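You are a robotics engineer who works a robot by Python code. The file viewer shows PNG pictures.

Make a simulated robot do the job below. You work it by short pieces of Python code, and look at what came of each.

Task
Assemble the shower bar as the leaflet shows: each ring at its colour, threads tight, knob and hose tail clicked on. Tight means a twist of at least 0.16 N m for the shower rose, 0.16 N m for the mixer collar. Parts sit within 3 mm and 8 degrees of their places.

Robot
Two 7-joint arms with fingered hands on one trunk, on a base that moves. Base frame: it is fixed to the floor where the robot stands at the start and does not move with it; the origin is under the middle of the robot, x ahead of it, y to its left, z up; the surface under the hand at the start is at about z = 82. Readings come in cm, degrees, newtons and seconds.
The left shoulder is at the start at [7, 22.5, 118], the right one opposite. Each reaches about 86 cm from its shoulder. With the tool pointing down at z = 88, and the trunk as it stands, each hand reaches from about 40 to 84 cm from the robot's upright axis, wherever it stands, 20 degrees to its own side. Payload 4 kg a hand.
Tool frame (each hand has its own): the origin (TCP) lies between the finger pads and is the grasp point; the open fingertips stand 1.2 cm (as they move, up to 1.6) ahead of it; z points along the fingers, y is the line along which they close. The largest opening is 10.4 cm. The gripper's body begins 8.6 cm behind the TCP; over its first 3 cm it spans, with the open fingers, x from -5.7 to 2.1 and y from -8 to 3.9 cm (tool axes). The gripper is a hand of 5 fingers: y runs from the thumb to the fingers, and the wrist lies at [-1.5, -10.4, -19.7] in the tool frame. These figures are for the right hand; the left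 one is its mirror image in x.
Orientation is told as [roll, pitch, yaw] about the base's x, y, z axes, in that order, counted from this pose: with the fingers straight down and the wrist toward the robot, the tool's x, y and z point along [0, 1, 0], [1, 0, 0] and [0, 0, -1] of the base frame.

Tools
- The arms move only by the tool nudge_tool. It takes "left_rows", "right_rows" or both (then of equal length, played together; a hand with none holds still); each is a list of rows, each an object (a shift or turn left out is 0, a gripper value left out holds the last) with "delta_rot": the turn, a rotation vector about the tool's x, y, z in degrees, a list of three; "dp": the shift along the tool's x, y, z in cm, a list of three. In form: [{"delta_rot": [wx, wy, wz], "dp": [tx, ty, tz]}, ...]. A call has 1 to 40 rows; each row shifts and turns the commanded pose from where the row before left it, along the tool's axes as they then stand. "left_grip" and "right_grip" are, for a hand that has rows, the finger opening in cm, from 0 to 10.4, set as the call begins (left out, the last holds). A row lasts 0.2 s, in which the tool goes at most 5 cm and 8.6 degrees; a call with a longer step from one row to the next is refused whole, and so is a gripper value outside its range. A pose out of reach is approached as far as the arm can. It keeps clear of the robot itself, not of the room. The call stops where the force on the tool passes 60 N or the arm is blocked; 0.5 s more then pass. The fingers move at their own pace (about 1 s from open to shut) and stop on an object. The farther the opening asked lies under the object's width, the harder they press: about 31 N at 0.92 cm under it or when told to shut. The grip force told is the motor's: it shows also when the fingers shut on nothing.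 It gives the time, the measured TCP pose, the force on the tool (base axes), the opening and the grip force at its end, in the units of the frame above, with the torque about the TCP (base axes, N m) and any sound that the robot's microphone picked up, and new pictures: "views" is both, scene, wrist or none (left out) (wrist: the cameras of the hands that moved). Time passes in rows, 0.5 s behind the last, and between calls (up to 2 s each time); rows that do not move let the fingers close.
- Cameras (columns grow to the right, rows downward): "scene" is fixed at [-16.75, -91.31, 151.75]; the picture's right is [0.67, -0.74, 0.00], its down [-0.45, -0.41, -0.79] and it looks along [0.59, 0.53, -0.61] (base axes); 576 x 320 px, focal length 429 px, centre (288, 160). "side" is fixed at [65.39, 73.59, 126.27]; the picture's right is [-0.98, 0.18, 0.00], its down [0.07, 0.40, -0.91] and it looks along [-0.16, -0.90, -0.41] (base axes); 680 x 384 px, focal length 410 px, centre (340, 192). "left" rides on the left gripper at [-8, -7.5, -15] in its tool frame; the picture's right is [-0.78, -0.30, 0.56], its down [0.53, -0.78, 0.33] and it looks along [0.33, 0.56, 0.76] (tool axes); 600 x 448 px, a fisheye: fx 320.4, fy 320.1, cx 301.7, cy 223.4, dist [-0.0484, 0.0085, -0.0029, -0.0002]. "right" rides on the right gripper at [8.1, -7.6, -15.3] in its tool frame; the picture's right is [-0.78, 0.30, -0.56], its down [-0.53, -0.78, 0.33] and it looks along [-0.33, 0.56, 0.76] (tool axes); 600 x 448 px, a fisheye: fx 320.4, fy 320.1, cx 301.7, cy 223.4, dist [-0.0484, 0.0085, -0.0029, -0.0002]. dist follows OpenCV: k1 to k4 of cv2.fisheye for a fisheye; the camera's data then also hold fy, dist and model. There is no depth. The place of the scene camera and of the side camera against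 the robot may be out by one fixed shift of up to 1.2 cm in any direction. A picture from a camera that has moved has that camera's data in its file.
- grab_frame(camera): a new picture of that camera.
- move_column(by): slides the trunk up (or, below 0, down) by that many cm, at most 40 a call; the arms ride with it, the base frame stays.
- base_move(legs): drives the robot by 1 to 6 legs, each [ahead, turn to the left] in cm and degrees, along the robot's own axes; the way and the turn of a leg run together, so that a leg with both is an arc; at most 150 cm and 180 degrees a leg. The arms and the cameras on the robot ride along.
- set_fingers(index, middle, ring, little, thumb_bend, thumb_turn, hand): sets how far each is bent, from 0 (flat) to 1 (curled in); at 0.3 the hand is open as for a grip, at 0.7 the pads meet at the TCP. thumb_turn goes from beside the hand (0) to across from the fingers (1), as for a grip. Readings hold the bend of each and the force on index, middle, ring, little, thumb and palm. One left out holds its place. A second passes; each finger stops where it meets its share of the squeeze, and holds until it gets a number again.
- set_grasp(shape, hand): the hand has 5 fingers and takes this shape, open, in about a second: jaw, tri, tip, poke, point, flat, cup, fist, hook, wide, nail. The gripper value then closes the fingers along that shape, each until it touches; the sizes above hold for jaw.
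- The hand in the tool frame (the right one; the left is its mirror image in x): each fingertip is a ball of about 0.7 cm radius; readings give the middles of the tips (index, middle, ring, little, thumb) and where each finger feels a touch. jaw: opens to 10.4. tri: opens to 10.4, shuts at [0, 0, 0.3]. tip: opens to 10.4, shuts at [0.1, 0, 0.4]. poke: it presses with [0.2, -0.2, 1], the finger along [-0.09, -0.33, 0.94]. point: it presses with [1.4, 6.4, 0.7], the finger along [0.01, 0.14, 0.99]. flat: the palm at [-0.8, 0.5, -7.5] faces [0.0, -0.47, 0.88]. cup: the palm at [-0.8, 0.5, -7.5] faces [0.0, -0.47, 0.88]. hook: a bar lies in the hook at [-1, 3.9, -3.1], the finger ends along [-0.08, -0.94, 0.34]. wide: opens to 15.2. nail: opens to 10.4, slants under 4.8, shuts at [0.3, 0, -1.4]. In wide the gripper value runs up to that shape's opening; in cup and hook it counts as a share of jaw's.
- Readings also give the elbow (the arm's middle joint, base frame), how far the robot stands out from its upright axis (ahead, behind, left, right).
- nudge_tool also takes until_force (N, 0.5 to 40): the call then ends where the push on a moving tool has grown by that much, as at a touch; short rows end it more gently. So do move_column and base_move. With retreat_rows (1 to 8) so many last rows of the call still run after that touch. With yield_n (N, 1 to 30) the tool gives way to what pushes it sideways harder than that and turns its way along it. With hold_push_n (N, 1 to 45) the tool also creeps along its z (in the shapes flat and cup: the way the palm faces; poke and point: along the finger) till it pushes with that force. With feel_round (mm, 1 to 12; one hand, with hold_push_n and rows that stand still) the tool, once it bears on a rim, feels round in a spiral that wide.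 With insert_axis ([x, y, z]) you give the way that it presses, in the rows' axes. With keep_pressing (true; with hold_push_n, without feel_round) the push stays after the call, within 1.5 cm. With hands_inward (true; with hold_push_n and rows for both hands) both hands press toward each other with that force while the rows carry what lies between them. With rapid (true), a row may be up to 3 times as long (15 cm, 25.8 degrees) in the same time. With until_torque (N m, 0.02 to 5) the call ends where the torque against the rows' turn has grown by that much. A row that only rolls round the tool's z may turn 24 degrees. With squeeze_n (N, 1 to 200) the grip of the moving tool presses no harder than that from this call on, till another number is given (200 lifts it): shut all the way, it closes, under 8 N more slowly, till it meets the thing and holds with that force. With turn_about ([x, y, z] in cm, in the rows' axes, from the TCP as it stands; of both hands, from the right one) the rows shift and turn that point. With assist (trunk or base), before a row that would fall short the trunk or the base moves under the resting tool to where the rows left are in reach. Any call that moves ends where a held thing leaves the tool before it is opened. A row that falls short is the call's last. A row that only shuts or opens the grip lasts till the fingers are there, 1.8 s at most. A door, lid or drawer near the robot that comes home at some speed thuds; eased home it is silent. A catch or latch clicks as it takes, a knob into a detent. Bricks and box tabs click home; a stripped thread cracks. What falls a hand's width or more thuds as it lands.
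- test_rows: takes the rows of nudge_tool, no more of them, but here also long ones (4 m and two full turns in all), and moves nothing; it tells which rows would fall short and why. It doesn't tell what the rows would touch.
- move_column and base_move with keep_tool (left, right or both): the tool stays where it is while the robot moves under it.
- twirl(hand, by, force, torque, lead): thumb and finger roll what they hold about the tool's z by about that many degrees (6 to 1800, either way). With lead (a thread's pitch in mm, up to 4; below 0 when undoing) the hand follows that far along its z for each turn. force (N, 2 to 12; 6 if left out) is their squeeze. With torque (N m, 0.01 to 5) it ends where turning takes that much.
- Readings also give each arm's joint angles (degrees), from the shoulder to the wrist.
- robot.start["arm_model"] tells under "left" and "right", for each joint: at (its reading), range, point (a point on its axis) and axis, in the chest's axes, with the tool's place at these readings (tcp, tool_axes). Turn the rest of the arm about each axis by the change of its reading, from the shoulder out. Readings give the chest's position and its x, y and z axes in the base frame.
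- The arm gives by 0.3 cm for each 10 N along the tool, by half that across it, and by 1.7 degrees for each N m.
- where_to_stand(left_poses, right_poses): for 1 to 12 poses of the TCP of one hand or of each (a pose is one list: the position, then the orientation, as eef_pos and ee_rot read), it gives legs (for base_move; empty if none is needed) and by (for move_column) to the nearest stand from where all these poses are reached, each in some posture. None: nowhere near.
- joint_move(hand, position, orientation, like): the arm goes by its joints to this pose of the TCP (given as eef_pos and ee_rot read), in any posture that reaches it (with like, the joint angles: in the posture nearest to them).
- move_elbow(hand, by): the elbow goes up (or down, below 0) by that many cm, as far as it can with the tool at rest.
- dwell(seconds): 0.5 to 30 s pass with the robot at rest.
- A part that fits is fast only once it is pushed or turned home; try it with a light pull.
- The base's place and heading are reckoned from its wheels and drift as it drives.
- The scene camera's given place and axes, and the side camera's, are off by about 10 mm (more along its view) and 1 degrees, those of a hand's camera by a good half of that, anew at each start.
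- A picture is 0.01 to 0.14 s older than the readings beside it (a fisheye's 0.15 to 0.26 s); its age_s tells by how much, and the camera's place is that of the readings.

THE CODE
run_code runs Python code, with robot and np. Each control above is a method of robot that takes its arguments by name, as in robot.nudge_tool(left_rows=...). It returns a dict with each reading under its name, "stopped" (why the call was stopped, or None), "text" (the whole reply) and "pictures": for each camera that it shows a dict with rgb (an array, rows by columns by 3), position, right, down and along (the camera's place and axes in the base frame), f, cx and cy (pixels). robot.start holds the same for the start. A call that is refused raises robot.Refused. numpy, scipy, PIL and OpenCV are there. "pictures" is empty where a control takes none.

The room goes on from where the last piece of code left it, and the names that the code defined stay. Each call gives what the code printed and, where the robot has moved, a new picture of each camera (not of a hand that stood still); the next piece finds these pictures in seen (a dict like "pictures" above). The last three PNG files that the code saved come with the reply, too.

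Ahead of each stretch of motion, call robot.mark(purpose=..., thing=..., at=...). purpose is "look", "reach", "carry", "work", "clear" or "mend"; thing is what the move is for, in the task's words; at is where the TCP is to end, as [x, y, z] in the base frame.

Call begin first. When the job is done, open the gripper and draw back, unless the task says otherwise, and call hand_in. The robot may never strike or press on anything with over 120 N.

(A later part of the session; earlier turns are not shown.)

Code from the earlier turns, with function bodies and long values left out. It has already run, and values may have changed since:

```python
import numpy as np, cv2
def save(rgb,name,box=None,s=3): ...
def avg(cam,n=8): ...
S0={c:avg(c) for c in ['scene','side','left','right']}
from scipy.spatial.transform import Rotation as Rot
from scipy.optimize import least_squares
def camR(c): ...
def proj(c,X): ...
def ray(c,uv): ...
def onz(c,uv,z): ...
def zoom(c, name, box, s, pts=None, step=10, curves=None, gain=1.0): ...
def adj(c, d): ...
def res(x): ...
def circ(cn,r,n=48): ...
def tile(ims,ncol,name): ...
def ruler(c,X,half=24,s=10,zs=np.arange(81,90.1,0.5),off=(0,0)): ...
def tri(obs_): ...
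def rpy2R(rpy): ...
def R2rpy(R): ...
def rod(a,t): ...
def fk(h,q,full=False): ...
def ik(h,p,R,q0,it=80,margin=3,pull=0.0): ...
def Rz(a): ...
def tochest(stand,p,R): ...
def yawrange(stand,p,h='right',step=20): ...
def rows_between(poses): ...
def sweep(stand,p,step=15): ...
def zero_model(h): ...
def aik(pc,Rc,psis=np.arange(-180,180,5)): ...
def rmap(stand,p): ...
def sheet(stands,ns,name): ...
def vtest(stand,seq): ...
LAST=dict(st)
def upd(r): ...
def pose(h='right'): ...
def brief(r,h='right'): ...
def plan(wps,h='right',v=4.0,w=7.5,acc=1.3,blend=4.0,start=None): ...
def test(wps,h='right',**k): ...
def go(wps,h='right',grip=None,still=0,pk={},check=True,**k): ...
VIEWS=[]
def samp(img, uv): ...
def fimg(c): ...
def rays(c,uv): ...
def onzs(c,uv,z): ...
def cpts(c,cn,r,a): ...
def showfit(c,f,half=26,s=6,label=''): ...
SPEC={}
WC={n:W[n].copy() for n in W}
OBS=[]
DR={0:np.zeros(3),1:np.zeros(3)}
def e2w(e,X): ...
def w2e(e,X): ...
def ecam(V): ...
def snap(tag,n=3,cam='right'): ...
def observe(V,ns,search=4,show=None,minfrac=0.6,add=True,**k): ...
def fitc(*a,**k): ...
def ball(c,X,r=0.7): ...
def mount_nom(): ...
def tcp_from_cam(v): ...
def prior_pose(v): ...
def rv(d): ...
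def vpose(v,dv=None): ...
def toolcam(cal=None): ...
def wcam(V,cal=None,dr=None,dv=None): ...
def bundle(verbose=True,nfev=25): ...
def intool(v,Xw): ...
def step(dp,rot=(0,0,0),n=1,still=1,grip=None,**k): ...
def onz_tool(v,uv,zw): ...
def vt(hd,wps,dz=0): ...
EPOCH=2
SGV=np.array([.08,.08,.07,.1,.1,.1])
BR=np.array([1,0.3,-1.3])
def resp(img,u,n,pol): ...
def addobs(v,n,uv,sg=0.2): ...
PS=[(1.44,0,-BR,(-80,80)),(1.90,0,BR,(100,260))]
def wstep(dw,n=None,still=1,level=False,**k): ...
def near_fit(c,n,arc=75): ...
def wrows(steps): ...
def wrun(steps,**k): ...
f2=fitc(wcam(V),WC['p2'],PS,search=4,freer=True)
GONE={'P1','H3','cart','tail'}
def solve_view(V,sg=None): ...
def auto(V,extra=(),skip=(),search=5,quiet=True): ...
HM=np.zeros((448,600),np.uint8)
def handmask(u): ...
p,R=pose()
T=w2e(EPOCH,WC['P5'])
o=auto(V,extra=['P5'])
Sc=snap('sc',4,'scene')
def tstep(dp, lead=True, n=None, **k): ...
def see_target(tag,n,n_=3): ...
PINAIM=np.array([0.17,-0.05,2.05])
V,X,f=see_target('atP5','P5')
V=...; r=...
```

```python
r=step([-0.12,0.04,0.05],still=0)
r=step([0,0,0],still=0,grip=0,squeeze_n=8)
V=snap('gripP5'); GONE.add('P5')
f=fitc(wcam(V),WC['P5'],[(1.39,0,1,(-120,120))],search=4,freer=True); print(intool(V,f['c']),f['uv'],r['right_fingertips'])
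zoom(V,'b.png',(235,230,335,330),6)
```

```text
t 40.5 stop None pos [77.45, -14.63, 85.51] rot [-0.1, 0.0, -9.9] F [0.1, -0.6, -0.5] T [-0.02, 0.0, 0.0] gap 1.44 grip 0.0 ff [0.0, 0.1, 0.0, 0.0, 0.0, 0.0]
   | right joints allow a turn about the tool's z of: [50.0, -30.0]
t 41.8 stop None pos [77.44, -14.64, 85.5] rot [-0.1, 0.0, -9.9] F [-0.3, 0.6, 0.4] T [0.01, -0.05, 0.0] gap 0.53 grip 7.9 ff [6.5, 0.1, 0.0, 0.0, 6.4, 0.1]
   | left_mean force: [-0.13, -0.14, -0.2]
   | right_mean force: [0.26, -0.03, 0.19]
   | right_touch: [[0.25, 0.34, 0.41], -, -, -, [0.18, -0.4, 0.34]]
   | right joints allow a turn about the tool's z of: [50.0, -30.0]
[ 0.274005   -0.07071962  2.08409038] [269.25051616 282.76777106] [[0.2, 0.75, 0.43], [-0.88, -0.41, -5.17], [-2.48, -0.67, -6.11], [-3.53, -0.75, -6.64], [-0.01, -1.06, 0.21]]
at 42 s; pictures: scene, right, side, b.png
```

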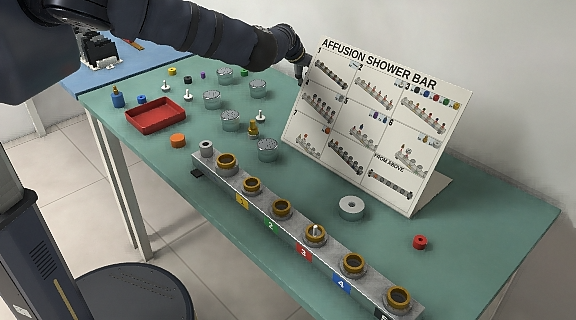

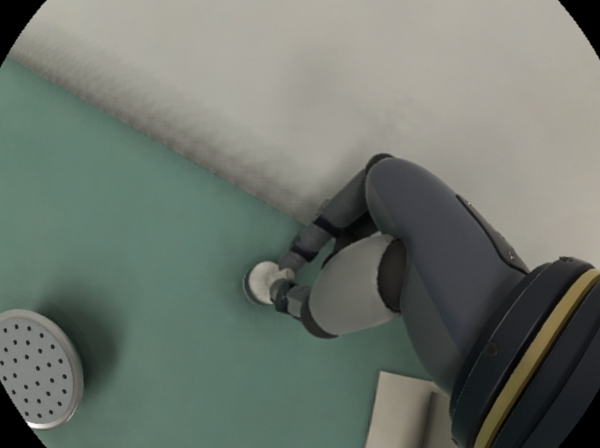

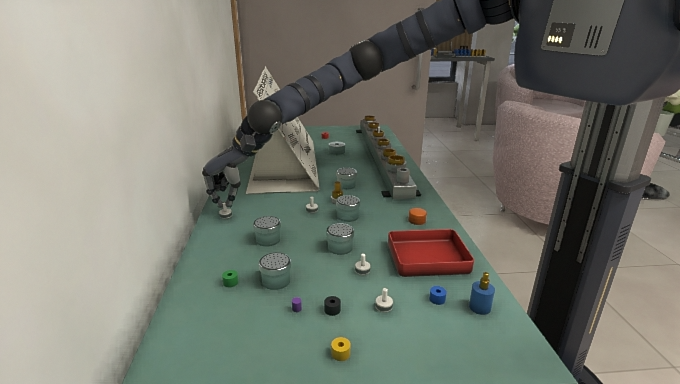

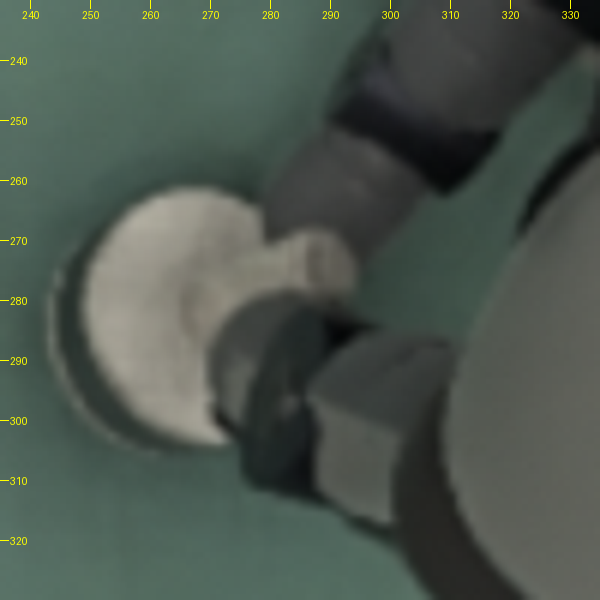

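```python
def align(tag,port,Ht,hspec,sspec,skip=(),usescene=True,sig=(0.06,0.06,0.12),fixed='scene',portspec=None,name='a.png',ssig=0.25):
    V=snap(tag,3); o=auto(V,skip=tuple(skip)+(port,))
    c=wcam(V); ims=[]
    if portspec is not None:
        fp=fitc(c,WC[port],portspec,search=4,freer=False)
        if fp is not None: print('  port fit',(fp['c']-WC[port])[:2].round(2),fp['n'],fp['tot']); addobs(V,port,fp['uv'],0.6); ims.append(showfit(c,fp,45,6))
    solve_view(V); c=wcam(V); p_,R_=vpose(V); H=e2w(EPOCH,p_+R_@Ht)
    fh=fitc(c,H,hspec,search=3,freer=True); ims.append(showfit(c,fh,45,6)); print('  held(hand)',intool(V,fh['c']).round(3),fh['r'].round(3),fh['n'],fh['tot'],' port-held',(WC[port]-fh['c']).round(3))
    fs=None
    if usescene:
        Sc=snap('sc',3,fixed); Sc['epoch']=0; c2=wcam(Sc)
        fs=fitc(c2,H,sspec,search=1.5,freer=True,win=1.0)
        if fs is not None:
            ims.append(showfit(c2,fs,18,15)); print('  held(fixed)',fs['r'].round(3),fs['n'],fs['tot'],' port-held',(WC[port]-fs['c']).round(3))
            if fs['n']<0.75*fs['tot']: fs=None
    os_=[o_ for o_ in OBS if o_[0] is V]; X=np.array([WC[o_[1]] for o_ in os_]); uv=np.array([o_[2] for o_ in os_]); sg=np.array([o_[3] for o_ in os_])[:,None]*1.5
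    def Hw(x):
        p_,R_=vpose(V,x[:6]); return e2w(EPOCH,p_+R_@x[6:])
    def f(x):
        c=wcam(V,dv=x[:6]); r=[((proj(c,X)-uv)/sg).ravel(),x[:6]/SGV,(x[6:]-Ht)/np.array(sig),(proj(c,Hw(x))[0]-fh['uv'])/0.3]
        if fs is not None: r.append((proj(c2,Hw(x))[0]-fs['uv'])/ssig)
        return np.concatenate(r)
    s=least_squares(f,np.r_[V['dv'],Ht],loss='soft_l1'); V['dv']=s.x[:6]
    d=(WC[port]-Hw(s.x))@Rz(DR[EPOCH][2]); print('  => port-held',d.round(3),'held in tool',s.x[6:].round(3),'maxres',np.abs(s.fun).max().round(1))
    tile(ims,len(ims),name); return d,s.x[6:],V
PIN_H=[(1.40,0,1,(-115,115))]; PIN_S=[(1.40,0,1,(-100,100))]
PORT_N=[(1.44,0,-BR,(-60,60)),(1.90,0,BR,[(-105,-85),(85,105)])]
def over(port,Ht,yaw,z):
    T=w2e(EPOCH,WC[port]); d=rpy2R([0,0,yaw])@np.array([Ht[0],Ht[1],0]); return np.array([T[0]-d[0],T[1]-d[1],z])
Ht=np.array([0.2,-0.03,2.25]); T=over('p5',Ht,-65,92.1)
robot.mark(purpose='carry',thing='second valve pin to port 5',at=[float(T[0]),float(T[1]),89.4])
p,R=pose()
r=go([(p+[0,0,8],None),([56,-11,95],-10),([43,-33,95.5],-25),([T[0],T[1],96],-65),(T,-65)],pk=dict(blend=5,v=4.5,w=8))
print(r['right_joint angles'],r['right_elbow'])
d,Ht,V=align('pre5','p5',Ht,PIN_H,PIN_S,skip=['p3'],portspec=PORT_N)
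```

```text
t 47.7 stop None pos [27.53, -76.79, 91.67] rot [0.1, 0.2, -65.1] F [0.3, 0.0, -0.2] T [0.02, 0.04, -0.01] gap 0.45 grip 3.8 ff [2.8, 0.0, 0.0, 0.0, 2.5, 0.0]
   | right_touch: [[0.28, 0.29, 0.41], -, -, -, [0.21, -0.41, 0.34]]
   | right joints allow a turn about the tool's z of: [20.0, -70.0]
[56.6, 116.7, -132.4, 74.8, 6.1, -3.4, 146.3] [13.88, -51.05, 136.18]
  port fit [-0.    0.23] 15 32
  dv [ 0.09 -0.09  0.13  0.   -0.05 -0.  ] res 1.4 ['p4', 'red', 'p5']
  held(hand) [ 0.263 -0.165  2.251] [1.408] 43 46  port-held [-0.018 -0.206 -1.364]
  held(fixed) [1.395] 35 40  port-held [ 0.22  -0.178 -1.364]
  => port-held [ 0.019 -0.139 -1.203] held in tool [ 0.206 -0.111  2.386] maxres 2.6
at 48 s; pictures: scene, right, side, a.png
```

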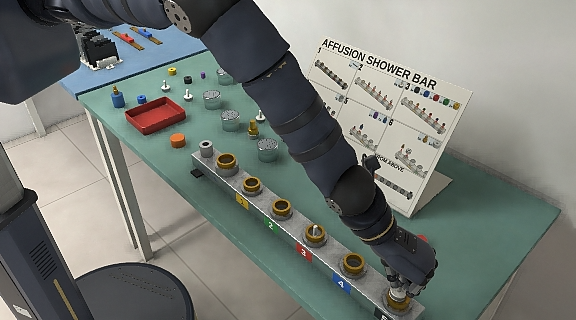

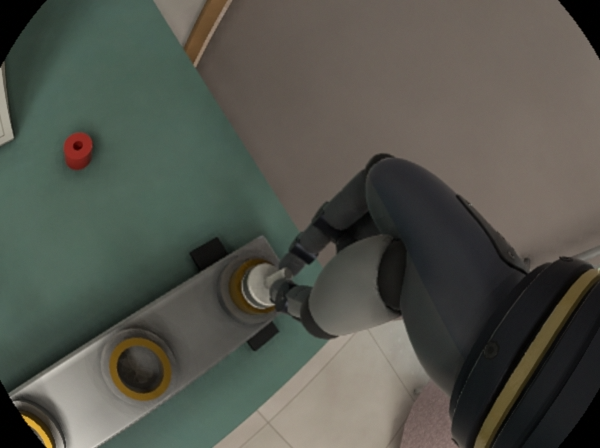

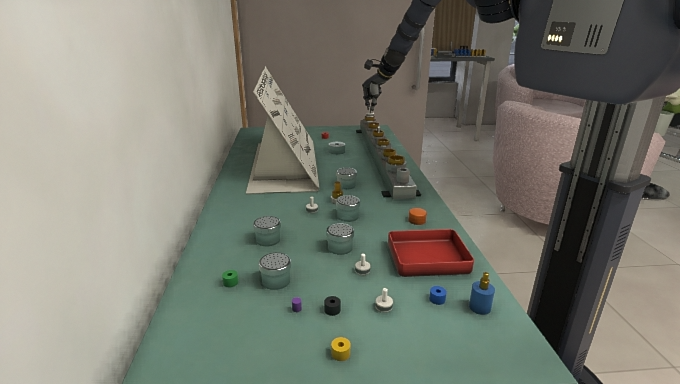

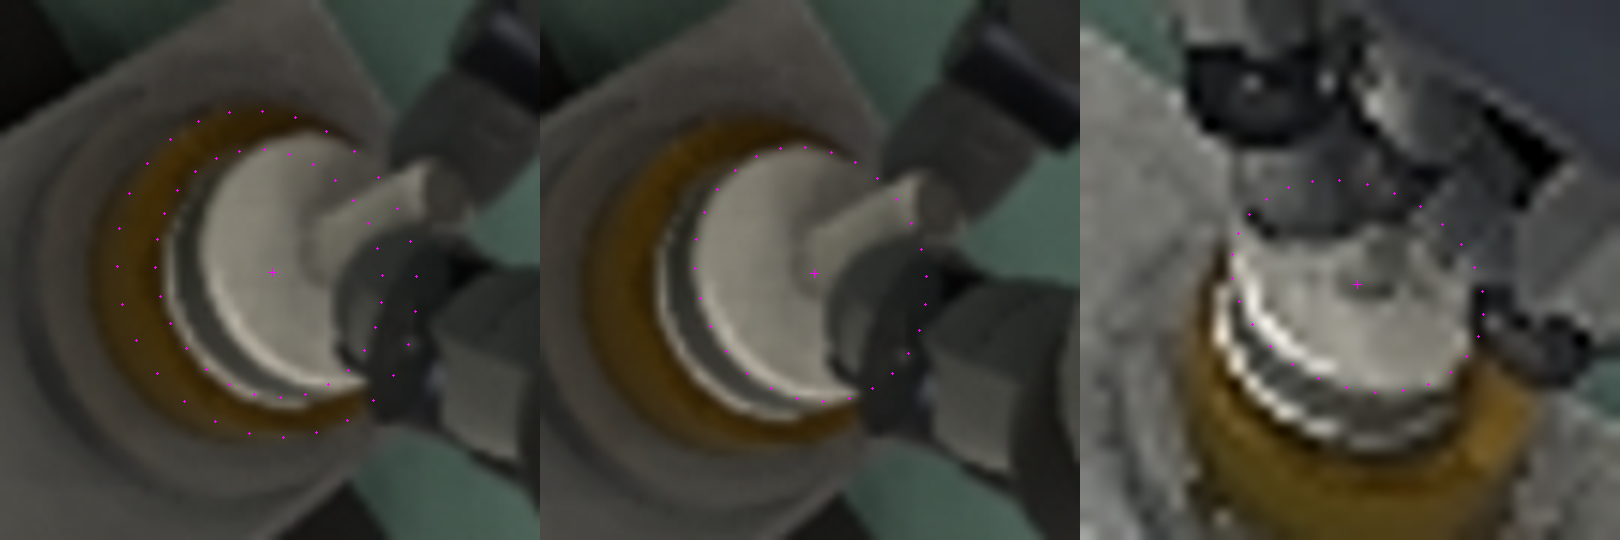

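```python
Sc=snap('sc',6,'scene'); Sc['epoch']=0; V=VIEWS[-1]
print(LAST['right_fingertips'],LAST['right_bend'])
tile([zoom(V,None,(238,250,308,320),11,gain=1.6),zoom(VIEWS[-2],None,(238,250,308,320),11,gain=1.3)],2,'a.png')
zoom(Sc,'b.png',(378,265,422,315),18,gain=1.2,curves=[proj(wcam(Sc),circ(WC['p5'],1.44)),proj(wcam(Sc),circ(WC['p5'],1.9))])
```

```text
[[0.15, 0.76, 0.34], [-0.9, -0.26, -5.63], [-2.55, -0.51, -6.37], [-3.53, -0.61, -6.98], [-0.01, -1.06, 0.21]] [0.68, 0.99, 1.0, 1.0, 0.67, 1.0]
at 48 s; pictures: a.png, b.png
```

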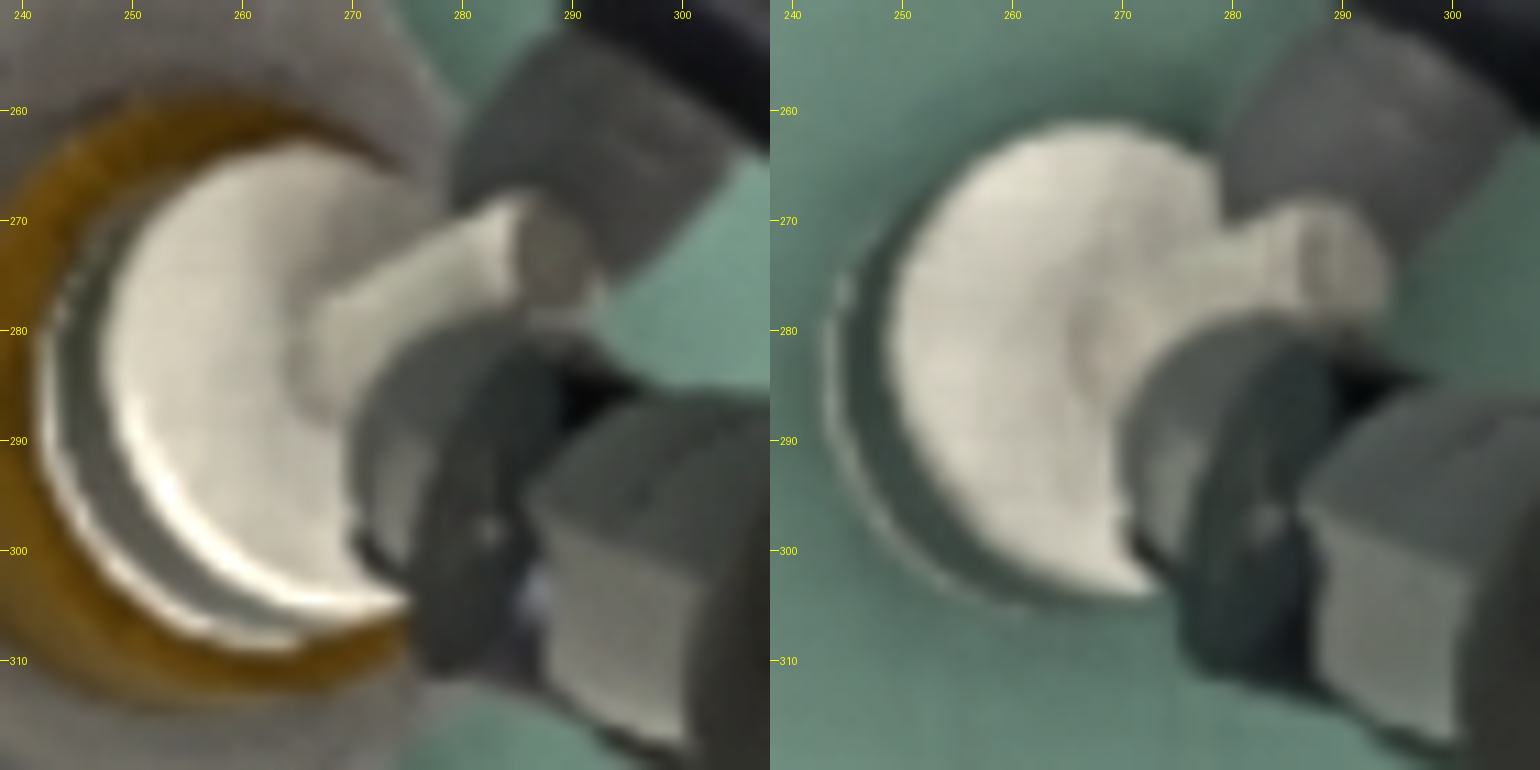

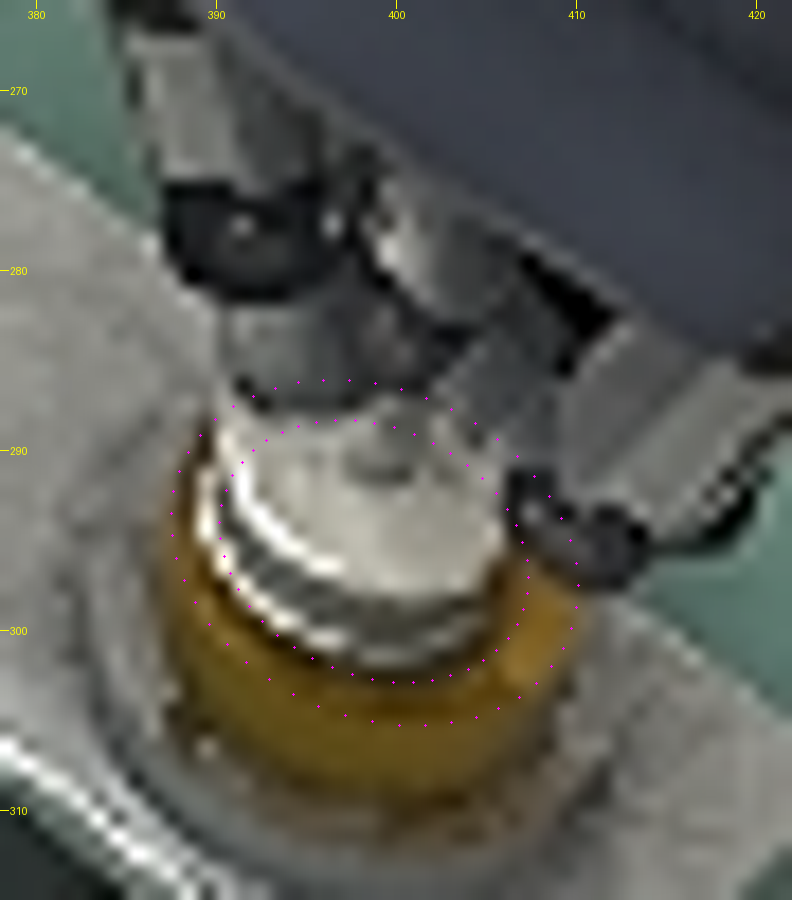

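```python
tc=toolcam()
def tz(uv,z):
    return onz(tc,uv,z)
fh=fitc(wcam(V),e2w(EPOCH,vpose(V)[0]+vpose(V)[1]@Ht),PIN_H,search=3,freer=True)
a0,a1=tz((269.25,282.77),2.25),tz(fh['uv'],2.25); b0,b1=tz((289.3,274.3),-0.05),tz((288.0,273.3),-0.05)
print(fh['uv'],a0,a1,b0,b1); tilt=((a1-a0)-(b1-b0))[:2]/2.3; print(np.degrees(tilt),np.degrees((a1-b1)[:2]/2.3),np.degrees((a0-b0)[:2]/2.3))
p_,R_=vpose(V); print('d in tool',R_.T@d)
```

```text
[267.72649556 284.56491975] [2.07946047e-01 5.27362027e-04 2.25000000e+00] [ 0.26183698 -0.16410162  2.25      ] [ 0.12739543  0.12774752 -0.05      ] [ 0.22895194  0.14134472 -0.05      ]
[-1.18740697 -4.43982963] [ 0.81920621 -7.60903742] [ 2.00661318 -3.16920779]
d in tool [-0.04373774  0.13860991  1.20198927]
at 48 s; pictures: none, as the robot has not moved
```

```python
r=step([-0.03,0.14,-0.12],rot=[-4.0,0.8,0],n=2,still=0,turn_about=[0.21,-0.11,2.39])
d,Ht2,V=align('pre5b','p5',Ht,PIN_H,PIN_S,skip=['p3'])
```

```text
t 48.6 stop None pos [27.37, -76.78, 91.81] rot [1.1, -4.0, -65.2] F [0.6, -0.5, -0.8] T [0.01, 0.02, 0.01] gap 0.45 grip 3.7 ff [2.6, 0.1, 0.0, 0.1, 2.4, 0.1]
   | right_touch: [[0.2, 0.36, 0.43], -, -, -, [0.21, -0.41, 0.26]]
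   | right joints allow a turn about the tool's z of: [120.0, -80.0]
  dv [ 0.06 -0.05 -0.01  0.    0.    0.03] res 0.4 ['p4', 'red']
  held(hand) [ 0.193 -0.114  2.385] [1.427] 43 46  port-held [ 0.122  0.026 -1.247]
  held(fixed) [1.371] 32 40  port-held [ 0.16  -0.106 -1.247]
  => port-held [ 0.127 -0.019 -1.294] held in tool [ 0.212 -0.142  2.335] maxres 2.4
at 49 s; pictures: scene, right, side, a.png
```

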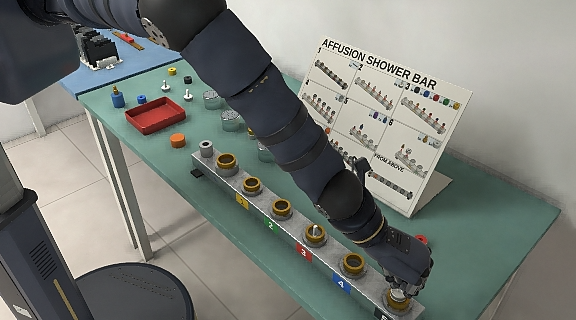

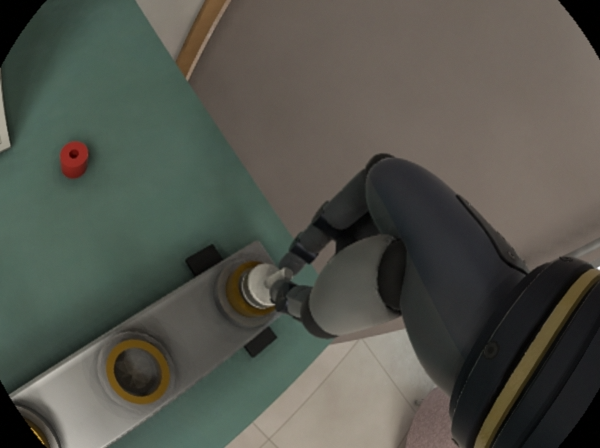

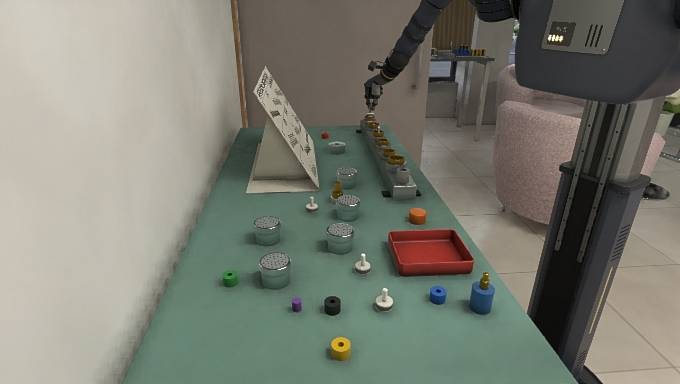

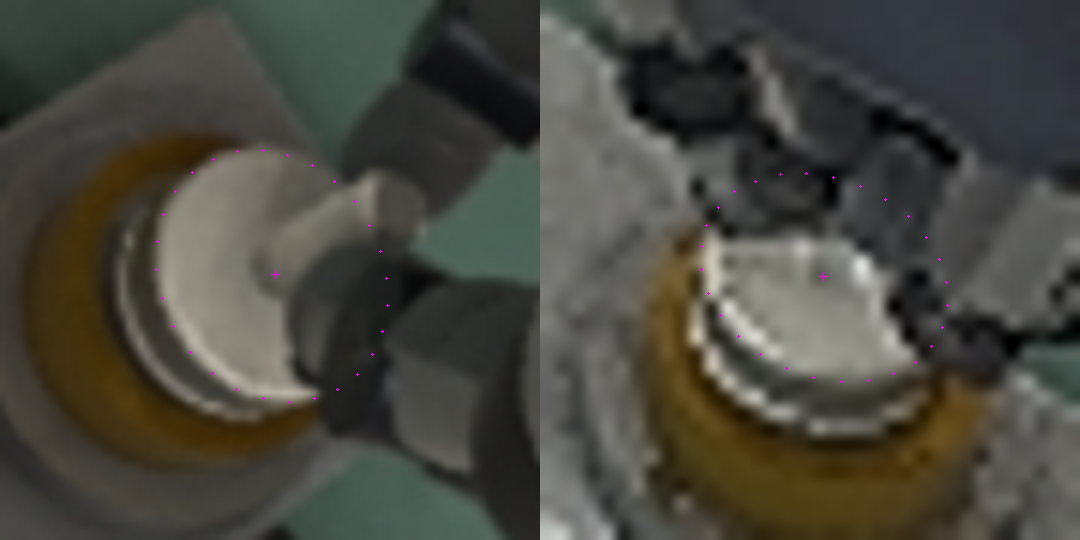

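```python
r=wstep([0.11,0,-0.05],still=0)
PIN_S=[(1.40,0,1,(-85,60))]
d,Ht2,V=align('pre5c','p5',Ht,PIN_H,PIN_S,skip=['p3'],ssig=0.4)
```

```text
t 49.2 stop None pos [27.71, -76.73, 91.88] rot [1.2, -4.0, -65.3] F [1.0, 0.8, -0.2] T [-0.02, 0.02, -0.01] gap 0.45 grip 2.9 ff [2.5, 0.0, 0.0, 0.1, 2.5, 0.0]
   | right_touch: [[0.21, 0.4, 0.39], -, -, -, [0.3, -0.35, 0.3]]
   | right joints allow a turn about the tool's z of: [120.0, -80.0]
  dv [-0.11 -0.13  0.05 -0.   -0.02  0.01] res 0.3 ['p4', 'red']
  held(hand) [ 0.192 -0.109  2.386] [1.431] 43 46  port-held [ 0.026  0.047 -1.289]
  held(fixed) [1.395] 29 29  port-held [ 0.037 -0.13  -1.289]
  => port-held [ 0.021 -0.002 -1.36 ] held in tool [ 0.218 -0.141  2.318] maxres 2.0
at 49 s; pictures: scene, side, a.png
```

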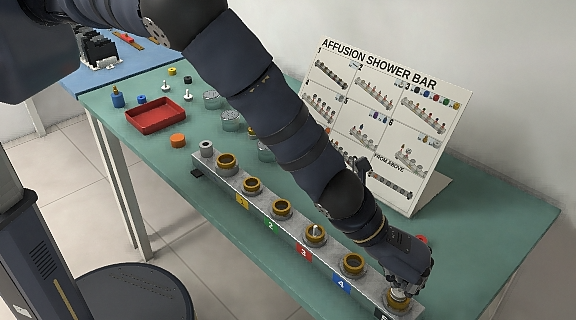

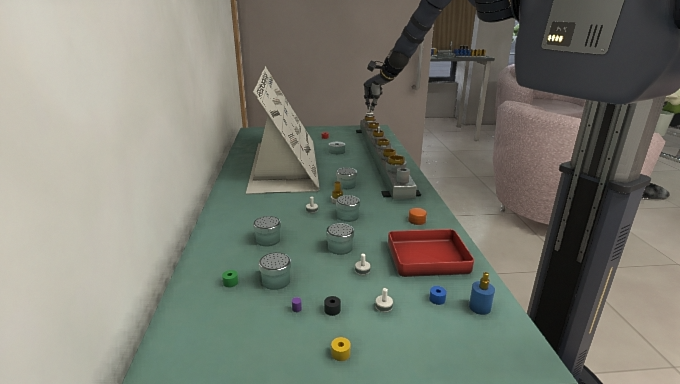

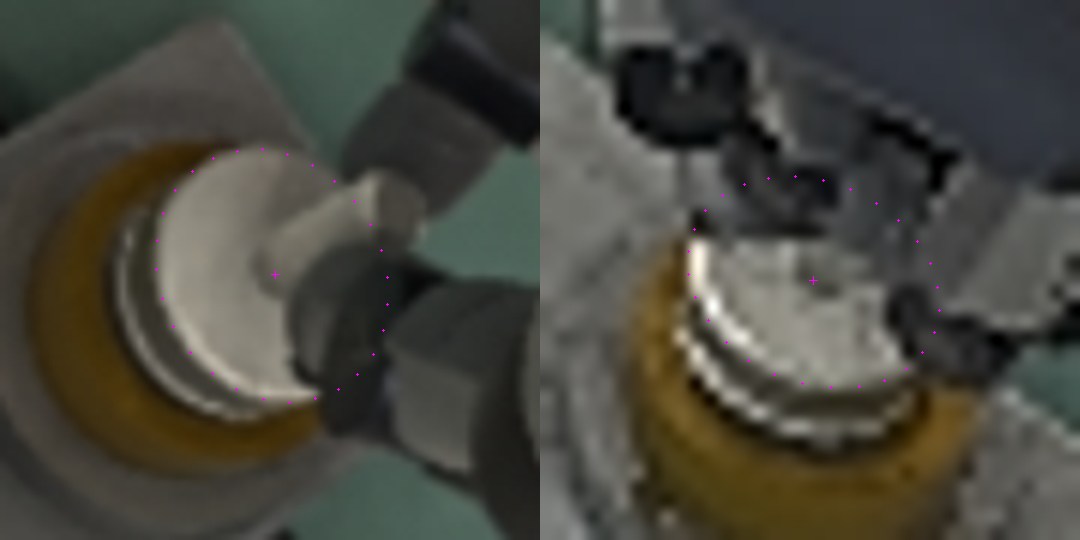

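```python
def skew(a): return np.array([[0,-a[2],a[1]],[a[2],0,-a[0]],[-a[1],a[0],0]])
CMD=dict(p=vpose(V)[0].copy(),R=vpose(V)[1].copy(),P=np.diag([.1**2]*3+[np.radians(.2)**2]*3)); LOG=[]
def cmd_rows(rows,about=None):
    p,R=CMD['p'].copy(),CMD['R'].copy(); p0_=p.copy(); a=np.zeros(3) if about is None else np.array(about,float)
    for w in rows:
        q=p+R@a+R@np.array(w.get('dp',[0,0,0]),float); R=R@rv(w.get('delta_rot',[0,0,0])); p=q-R@a
    F=np.eye(6); F[:3,3:]=-skew(p-p0_); CMD.update(p=p,R=R,P=F@CMD['P']@F.T+np.diag([.01**2]*3+[np.radians(.01)**2]*3))
def cmd_meas(p,R,sp=0.12,sr=0.2):
    e=np.r_[p-CMD['p'],Rot.from_matrix(R@CMD['R'].T).as_rotvec()]; S=CMD['P']+np.diag([sp**2]*3+[np.radians(sr)**2]*3); K=CMD['P']@np.linalg.inv(S); x=K@e
    CMD.update(p=CMD['p']+x[:3],R=rv(np.degrees(x[3:]))@CMD['R'],P=(np.eye(6)-K)@CMD['P']); return np.r_[e[:3],np.degrees(e[3:])]
def nudge(rows,grip=None,quiet=False,**k):
    a=dict(right_rows=rows)
    if grip is not None: a['right_grip']=grip
    p0_=CMD['p'].copy(); R0_=CMD['R'].copy()
    r=upd(robot.nudge_tool(**a,**k)); LOG.append((rows,k,{x:y for x,y in r.items() if x!='pictures'}))
    if not quiet: brief(r)
    cmd_rows(rows,k.get('turn_about')); p,R=pose()
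    if r['stopped'] or 'hold_push_n' in k:
        if k.get('until_force') and not any(np.any(w.get('delta_rot',0)) for w in rows):
            u=R0_@np.array(rows[-1]['dp'],float); u/=max(np.linalg.norm(u),1e-9); CMD['p']=CMD['p']+u*(u@(p-CMD['p'])); CMD['P'][:3,:3]+=np.outer(u,u)*0.3**2
        else:
            CMD.update(p=p.copy(),R=R.copy(),P=np.diag([.2**2]*3+[np.radians(.4)**2]*3))
    moved=any(np.any(w.get('dp',0)) or np.any(w.get('delta_rot',0)) for w in rows)
    if moved:
        e=cmd_meas(p,R)
        if not quiet: print('   cmd',CMD['p'].round(2),R2rpy(CMD['R']).round(1),'reading-cmd',e.round(2))
    return r
def go(wps,grip=None,still=0,pk={},check=True,**k):
    rows=rows_between(plan(wps,'right',start=(CMD['p'],CMD['R']),**pk))+[dict(dp=[0,0,0])]*still
    assert len(rows)<=40,len(rows)
    if check:
        t=robot.test_rows(right_rows=rows)['text']
        if 'would fall short' in t: raise RuntimeError(t)
    return nudge(rows,grip,**k)
def step(dp,rot=(0,0,0),n=1,still=0,grip=None,**k):
    return nudge([dict(dp=[float(v)/n for v in dp],delta_rot=[float(v)/n for v in rot])]*n+[dict(dp=[0,0,0])]*still,grip,**k)
def wrun(steps,grip=None,**k): return nudge([dict(dp=[float(v) for v in CMD['R'].T@np.array(s_,float)]) for s_ in steps],grip,**k)
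def tstep(dp,n=None,grip=None,**k):
    dp=np.array(dp,float); n=n or max(2,int(np.ceil(abs(dp[2])/0.9)))
    return nudge([dict(dp=[float(dp[0]*w),float(dp[1]*w),float(dp[2]/n)]) for w in ([1.0]+[0]*(n-1) if n<3 else [0.7,0.3]+[0]*(n-2))],grip,**k)
r=wrun([[0.02,0,-0.1]]+[[0,0,-0.1]]*5+[[0,0,-0.25]]*5+[[0,0,-0.12]]*7,until_force=2.0)
V=snap('in5'); Sc=snap('sc',3,'scene'); Sc['epoch']=0
tile([zoom(V,None,(225,235,325,335),6.4,gain=1.4),zoom(Sc,None,(378,272,418,312),16)],2,'a.png')
```

```text
t 53.4 stop stopped in row 18 (right hand): the force on the tool changed by as much as was asked; the commanded pose now lies on the row's line, as far along as the tool got pos [27.64, -76.72, 89.43] rot [1.2, -4.0, -65.3] F [-0.2, -0.6, 1.2] T [0.0, -0.03, -0.01] gap 0.46 grip 4.8 ff [4.2, 0.1, 0.0, 0.1, 3.2, 0.1]
   | right_touch: [[0.22, 0.28, 0.4], -, -, -, [0.16, -0.36, 0.32]]
   | right joints allow a turn about the tool's z of: [110.0, -70.0]
   | stopped in row 18 (right hand): the force on the tool changed by as much as was asked; the commanded pose now lies on the row's line, as far along as the tool got
   cmd [ 27.61 -76.79  89.43] [  1.2  -4.  -65.3] reading-cmd [ 0.05  0.12  0.   -0.01  0.04 -0.08]
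at 53 s; pictures: scene, right, side, a.png
```

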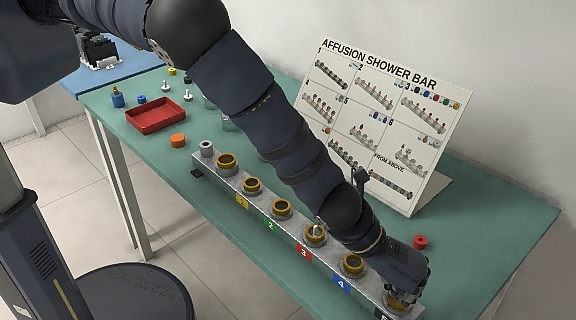

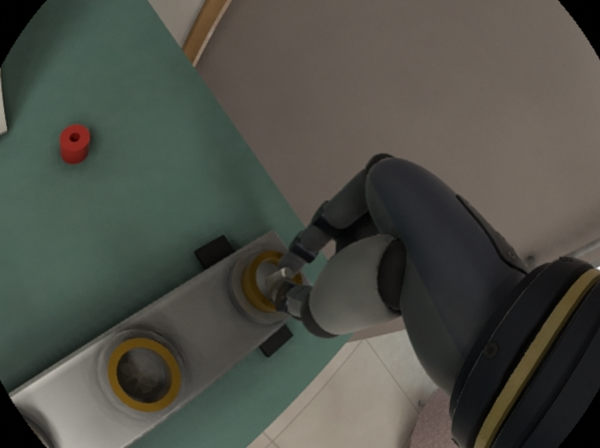

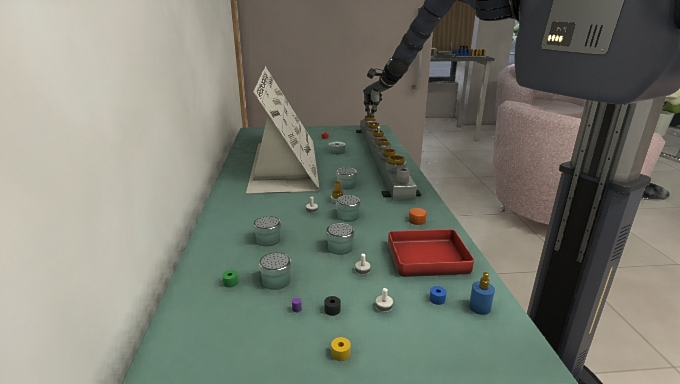

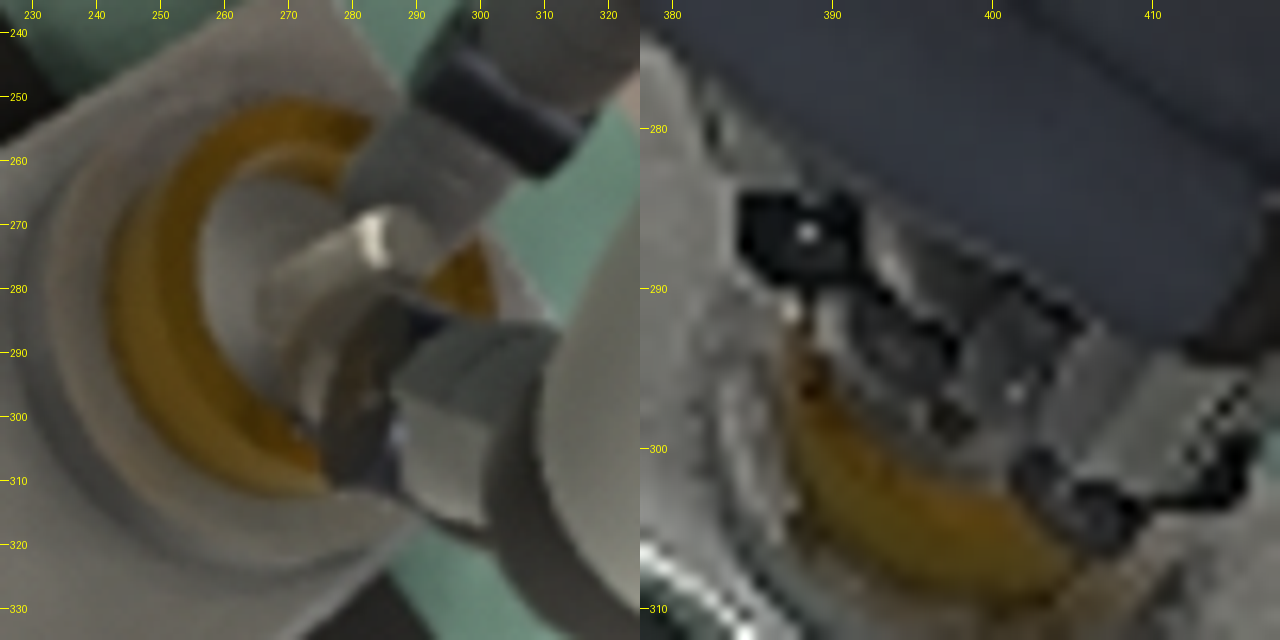

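```python
auto(V,skip=['p3','p5']); solve_view(V)
def snap(tag,n=3,cam='right'):
    c=avg(cam,n); c.update(tag=tag,epoch=EPOCH if cam=='right' else 0,cam=cam,pose=pose('right'),tips=LAST['right_fingertips'],gap=LAST['right_finger_gap'],cmd=(CMD['p'].copy(),CMD['R'].copy())); fimg(c)
    if cam=='right':
        p1,R1=tcp_from_cam(c); c['pp']=(0.3*p1+0.3*c['pose'][0]+0.4*CMD['p'],R1); VIEWS.append(c)
    return c
robot.mark(purpose='clear',thing='second valve pin, seated in port 5',at=[27.6,-76.8,95])
r=step([0,0,0],grip=1.4,quiet=True)
T=w2e(EPOCH,WC['P4'])-rpy2R([0,0,5])@[0.13,-0.05,0]
robot.mark(purpose='reach',thing='third valve pin',at=[float(T[0]),float(T[1]),85.5])
p=CMD['p']
r=go([(p+[0,0,6.5],None),([41,-33,95.5],-20),([T[0],T[1],95],5),([T[0],T[1],88.0],5)],pk=dict(blend=5,v=4.5,w=8))
print(r['right_joint angles'],r['right_elbow'])
V,X,f=see_target('hovP4','P4')
print('cam-cmd',(tcp_from_cam(V)[0]-CMD['p']).round(2),'vision-cmd',(vpose(V)[0]-CMD['p']).round(2))
showfit(wcam(V),f,40,8).save('a.png')
```

```text
dv [ 0.01 -0.02 -0.02  0.    0.01  0.01] res 0.2 ['p4', 'red']
t 59.9 stop None pos [57.32, -13.81, 87.87] rot [-0.1, 0.4, 4.9] F [0.4, -0.2, 0.3] T [-0.02, 0.02, 0.01] gap 1.23 grip 0.0 ff [0.0, 0.0, 0.1, 0.0, 0.1, 0.1]
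   | right joints allow a turn about the tool's z of: [120.0, -40.0]
   cmd [ 57.34 -13.91  87.88] [-0.   0.1  5. ] reading-cmd [-0.06  0.15 -0.13 -0.13  0.39 -0.1 ]
[46.0, 66.6, -79.2, 111.2, 22.9, -57.8, 82.3] [35.19, -42.04, 119.67]
  dv [ 0.08 -0.03  0.03 -0.   -0.01 -0.  ] res 0.3 ['P4']
   P4 in tool [ 0.096 -0.034  4.471] r [1.374]
cam-cmd [-0.09 -0.04 -0.01] vision-cmd [ 0.05 -0.02  0.02]
at 60 s; pictures: scene, right, side, a.png
```

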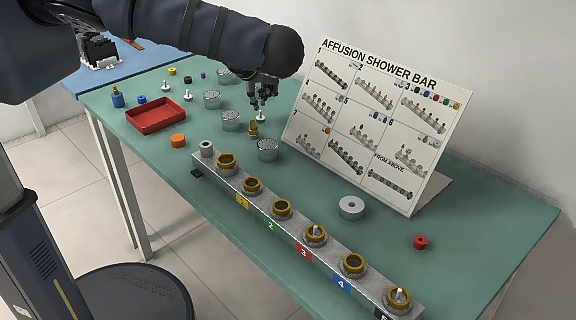

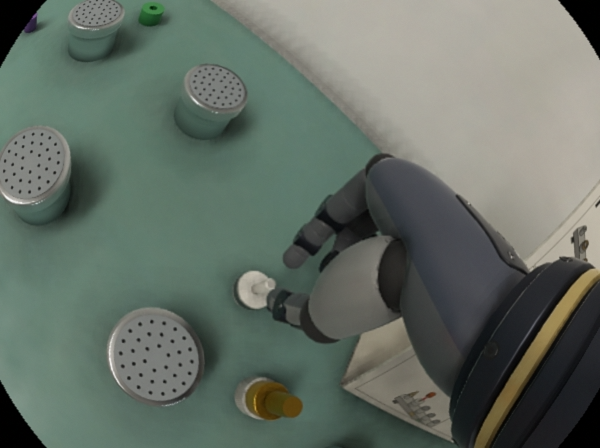

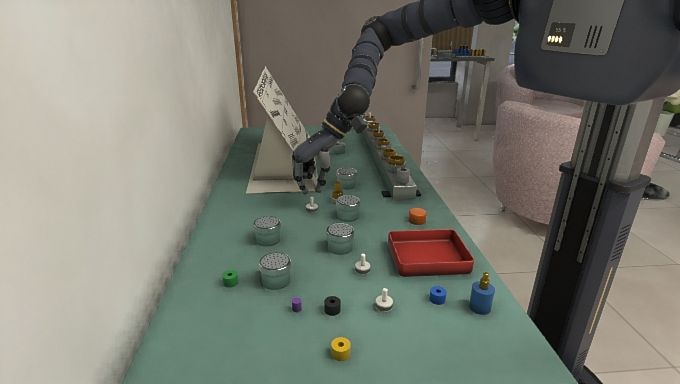

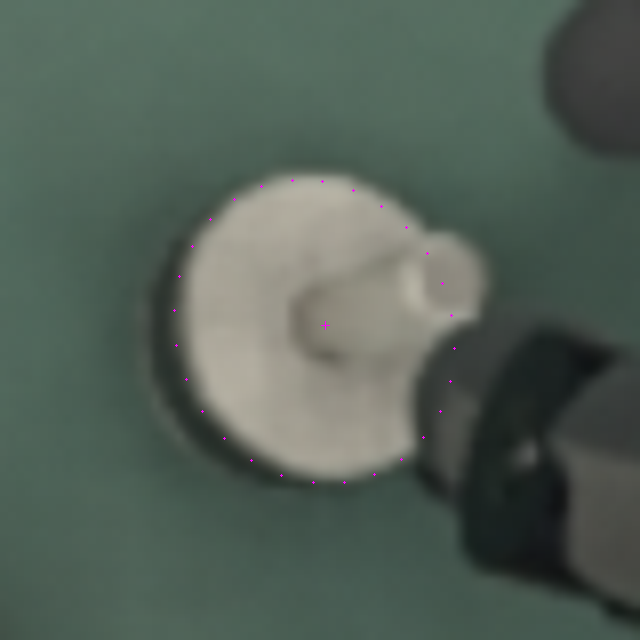

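```python
observe(V,['RD','RC','RB'],5,show='b.png',add=False)
PINAIM=np.array([0.13,-0.05,2.05])
def pick_pin(n,X):
    r=tstep(X-PINAIM)
    V,X,f=see_target('at'+n,n)
    if abs(X[0]-PINAIM[0])>0.11 or abs(X[1]-PINAIM[1])>0.2:
        r=step((X-PINAIM)*[0.9,0.9,0.5]); V,X,f=see_target('at2'+n,n)
    r=step([0,0,0],grip=0,squeeze_n=6); GONE.add(n)
    V=snap('grip'+n); f=fitc(wcam(V),WC[n],PIN_H,search=4,freer=True); print('  held',intool(V,f['c']).round(3),f['uv'].round(2))
    return V,f
V,f=pick_pin('P4',X)
zoom(V,'a.png',(238,250,308,320),9)
```

```text
hovP4 RD [ 0.12 -0.05] [2.34] 58 / 72 
  hovP4 RC [ 0.04 -0.26] [2.32] 53 / 57 
  hovP4 RB [-0.17 -0.19] [2.32] 71 / 72 
t 60.9 stop None pos [57.27, -13.93, 85.57] rot [0.0, 0.3, 4.9] F [0.8, -0.6, -0.7] T [-0.02, 0.0, 0.01] gap 1.23 grip 0.0 ff [0.0, 0.1, 0.0, 0.0, 0.0, 0.0]
   | right joints allow a turn about the tool's z of: [120.0, -40.0]
   cmd [ 57.33 -13.94  85.5 ] [-0.   0.2  5. ] reading-cmd [-0.08  0.01  0.12  0.02  0.16 -0.13]
  dv [ 0.04  0.04  0.    0.   -0.   -0.  ] res 0.2 ['P4']
   P4 in tool [7.900e-02 2.000e-03 2.115e+00] r [1.394]
t 62.0 stop None pos [57.24, -13.9, 85.53] rot [0.1, 0.3, 4.9] F [-0.8, -0.3, 0.1] T [0.01, 0.0, -0.01] gap 0.31 grip 6.4 ff [5.9, 0.0, 0.0, 0.0, 6.0, 0.1]
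   | left_mean force: [0.07, 0.22, -0.11]
   | right_mean force: [-0.06, 0.14, 0.34]
   | right_touch: [[0.09, 0.42, 0.38], -, -, -, [0.18, -0.39, 0.29]]
   | right joints allow a turn about the tool's z of: [120.0, -40.0]
  held [ 0.093 -0.053  2.086] [271.62 283.83]
at 62 s; pictures: scene, right, side, b.png, a.png
```

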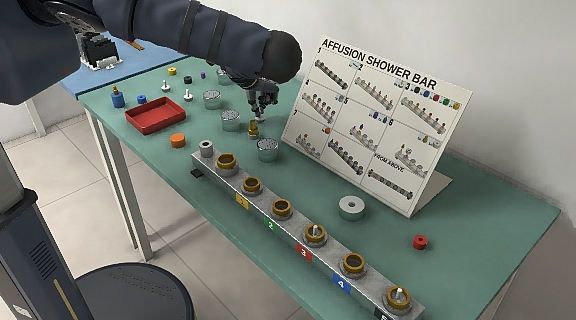

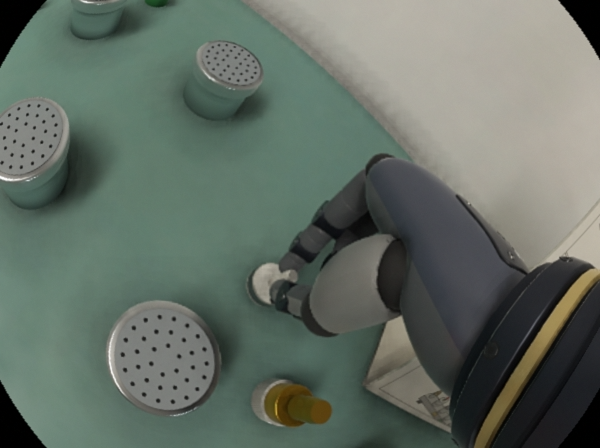

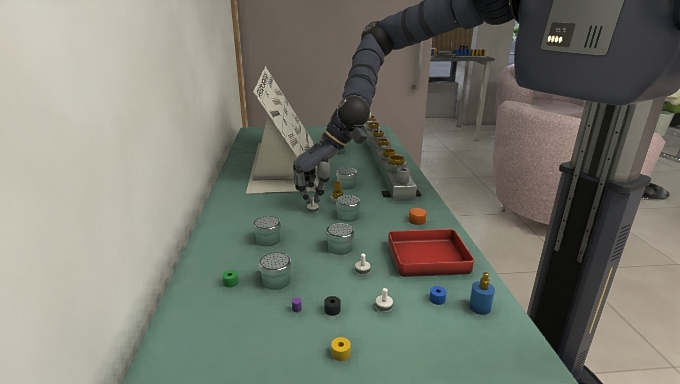

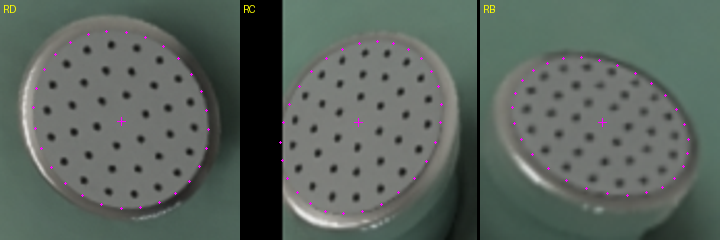

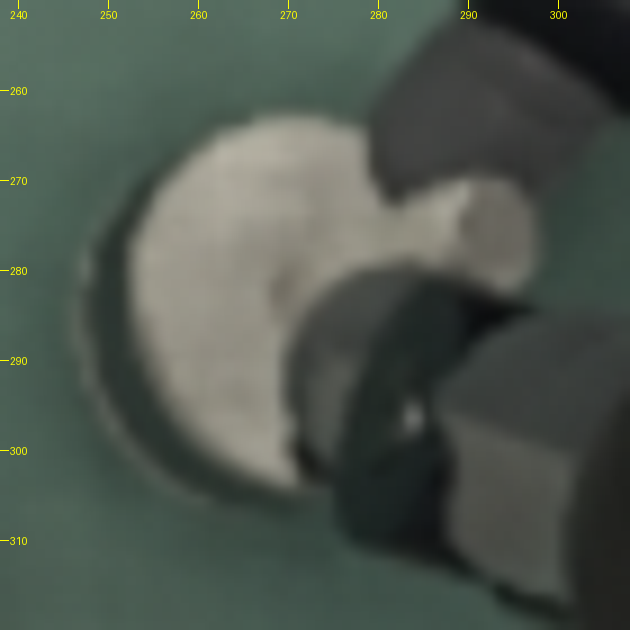

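```python
Ht=np.array([0.07,-0.02,2.2]); T=over('p4',Ht,-58,92.1)
robot.mark(purpose='carry',thing='third valve pin to port 4',at=[float(T[0]),float(T[1]),89.4])
p=CMD['p']
r=go([(p+[0,0,9],None),([42,-34,95.5],-22),([T[0],T[1],96],-58),(T,-58)],pk=dict(blend=5))
print(r['right_joint angles'],r['right_elbow'])
PIN_S=[(1.40,0,1,(-95,80))]
SPEC['p3']=[(1.44,0,-BR,(-80,80)),(1.90,0,BR,(100,260))]
d,Ht,V=align('pre4','p4',Ht,PIN_H,PIN_S,portspec=PORT_N,ssig=0.3)
```

```text
t 66.8 stop None pos [28.95, -67.01, 91.95] rot [-0.3, 0.0, -57.8] F [-1.1, -0.1, -0.1] T [0.0, 0.05, 0.02] gap 0.32 grip 6.4 ff [6.0, 0.0, 0.0, 0.1, 5.9, 0.0]
   | right_touch: [[0.13, 0.45, 0.38], -, -, -, [0.07, -0.45, 0.33]]
   | right joints allow a turn about the tool's z of: [170.0, -360.0]
   cmd [ 28.8  -66.88  92.07] [ -0.   0. -58.] reading-cmd [ 0.21 -0.18 -0.15 -0.16  0.25  0.2 ]
[55.0, 124.9, -125.2, 98.3, 4.6, -17.9, 136.2] [10.48, -50.36, 139.48]
  port fit [0.04 0.05] 32 32
  dv [ 0.    0.01  0.17 -0.   -0.08  0.14] res 1.9 ['p3', 'red', 'p4']
  held(hand) [ 0.06  -0.023  2.2  ] [1.415] 39 46  port-held [-0.132  0.113 -1.759]
  held(fixed) [1.369] 35 35  port-held [ 0.086  0.101 -1.759]
  => port-held [-0.107  0.123 -1.649] held in tool [ 0.049 -0.019  2.225] maxres 3.9
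at 67 s; pictures: scene, right, side, a.png
```

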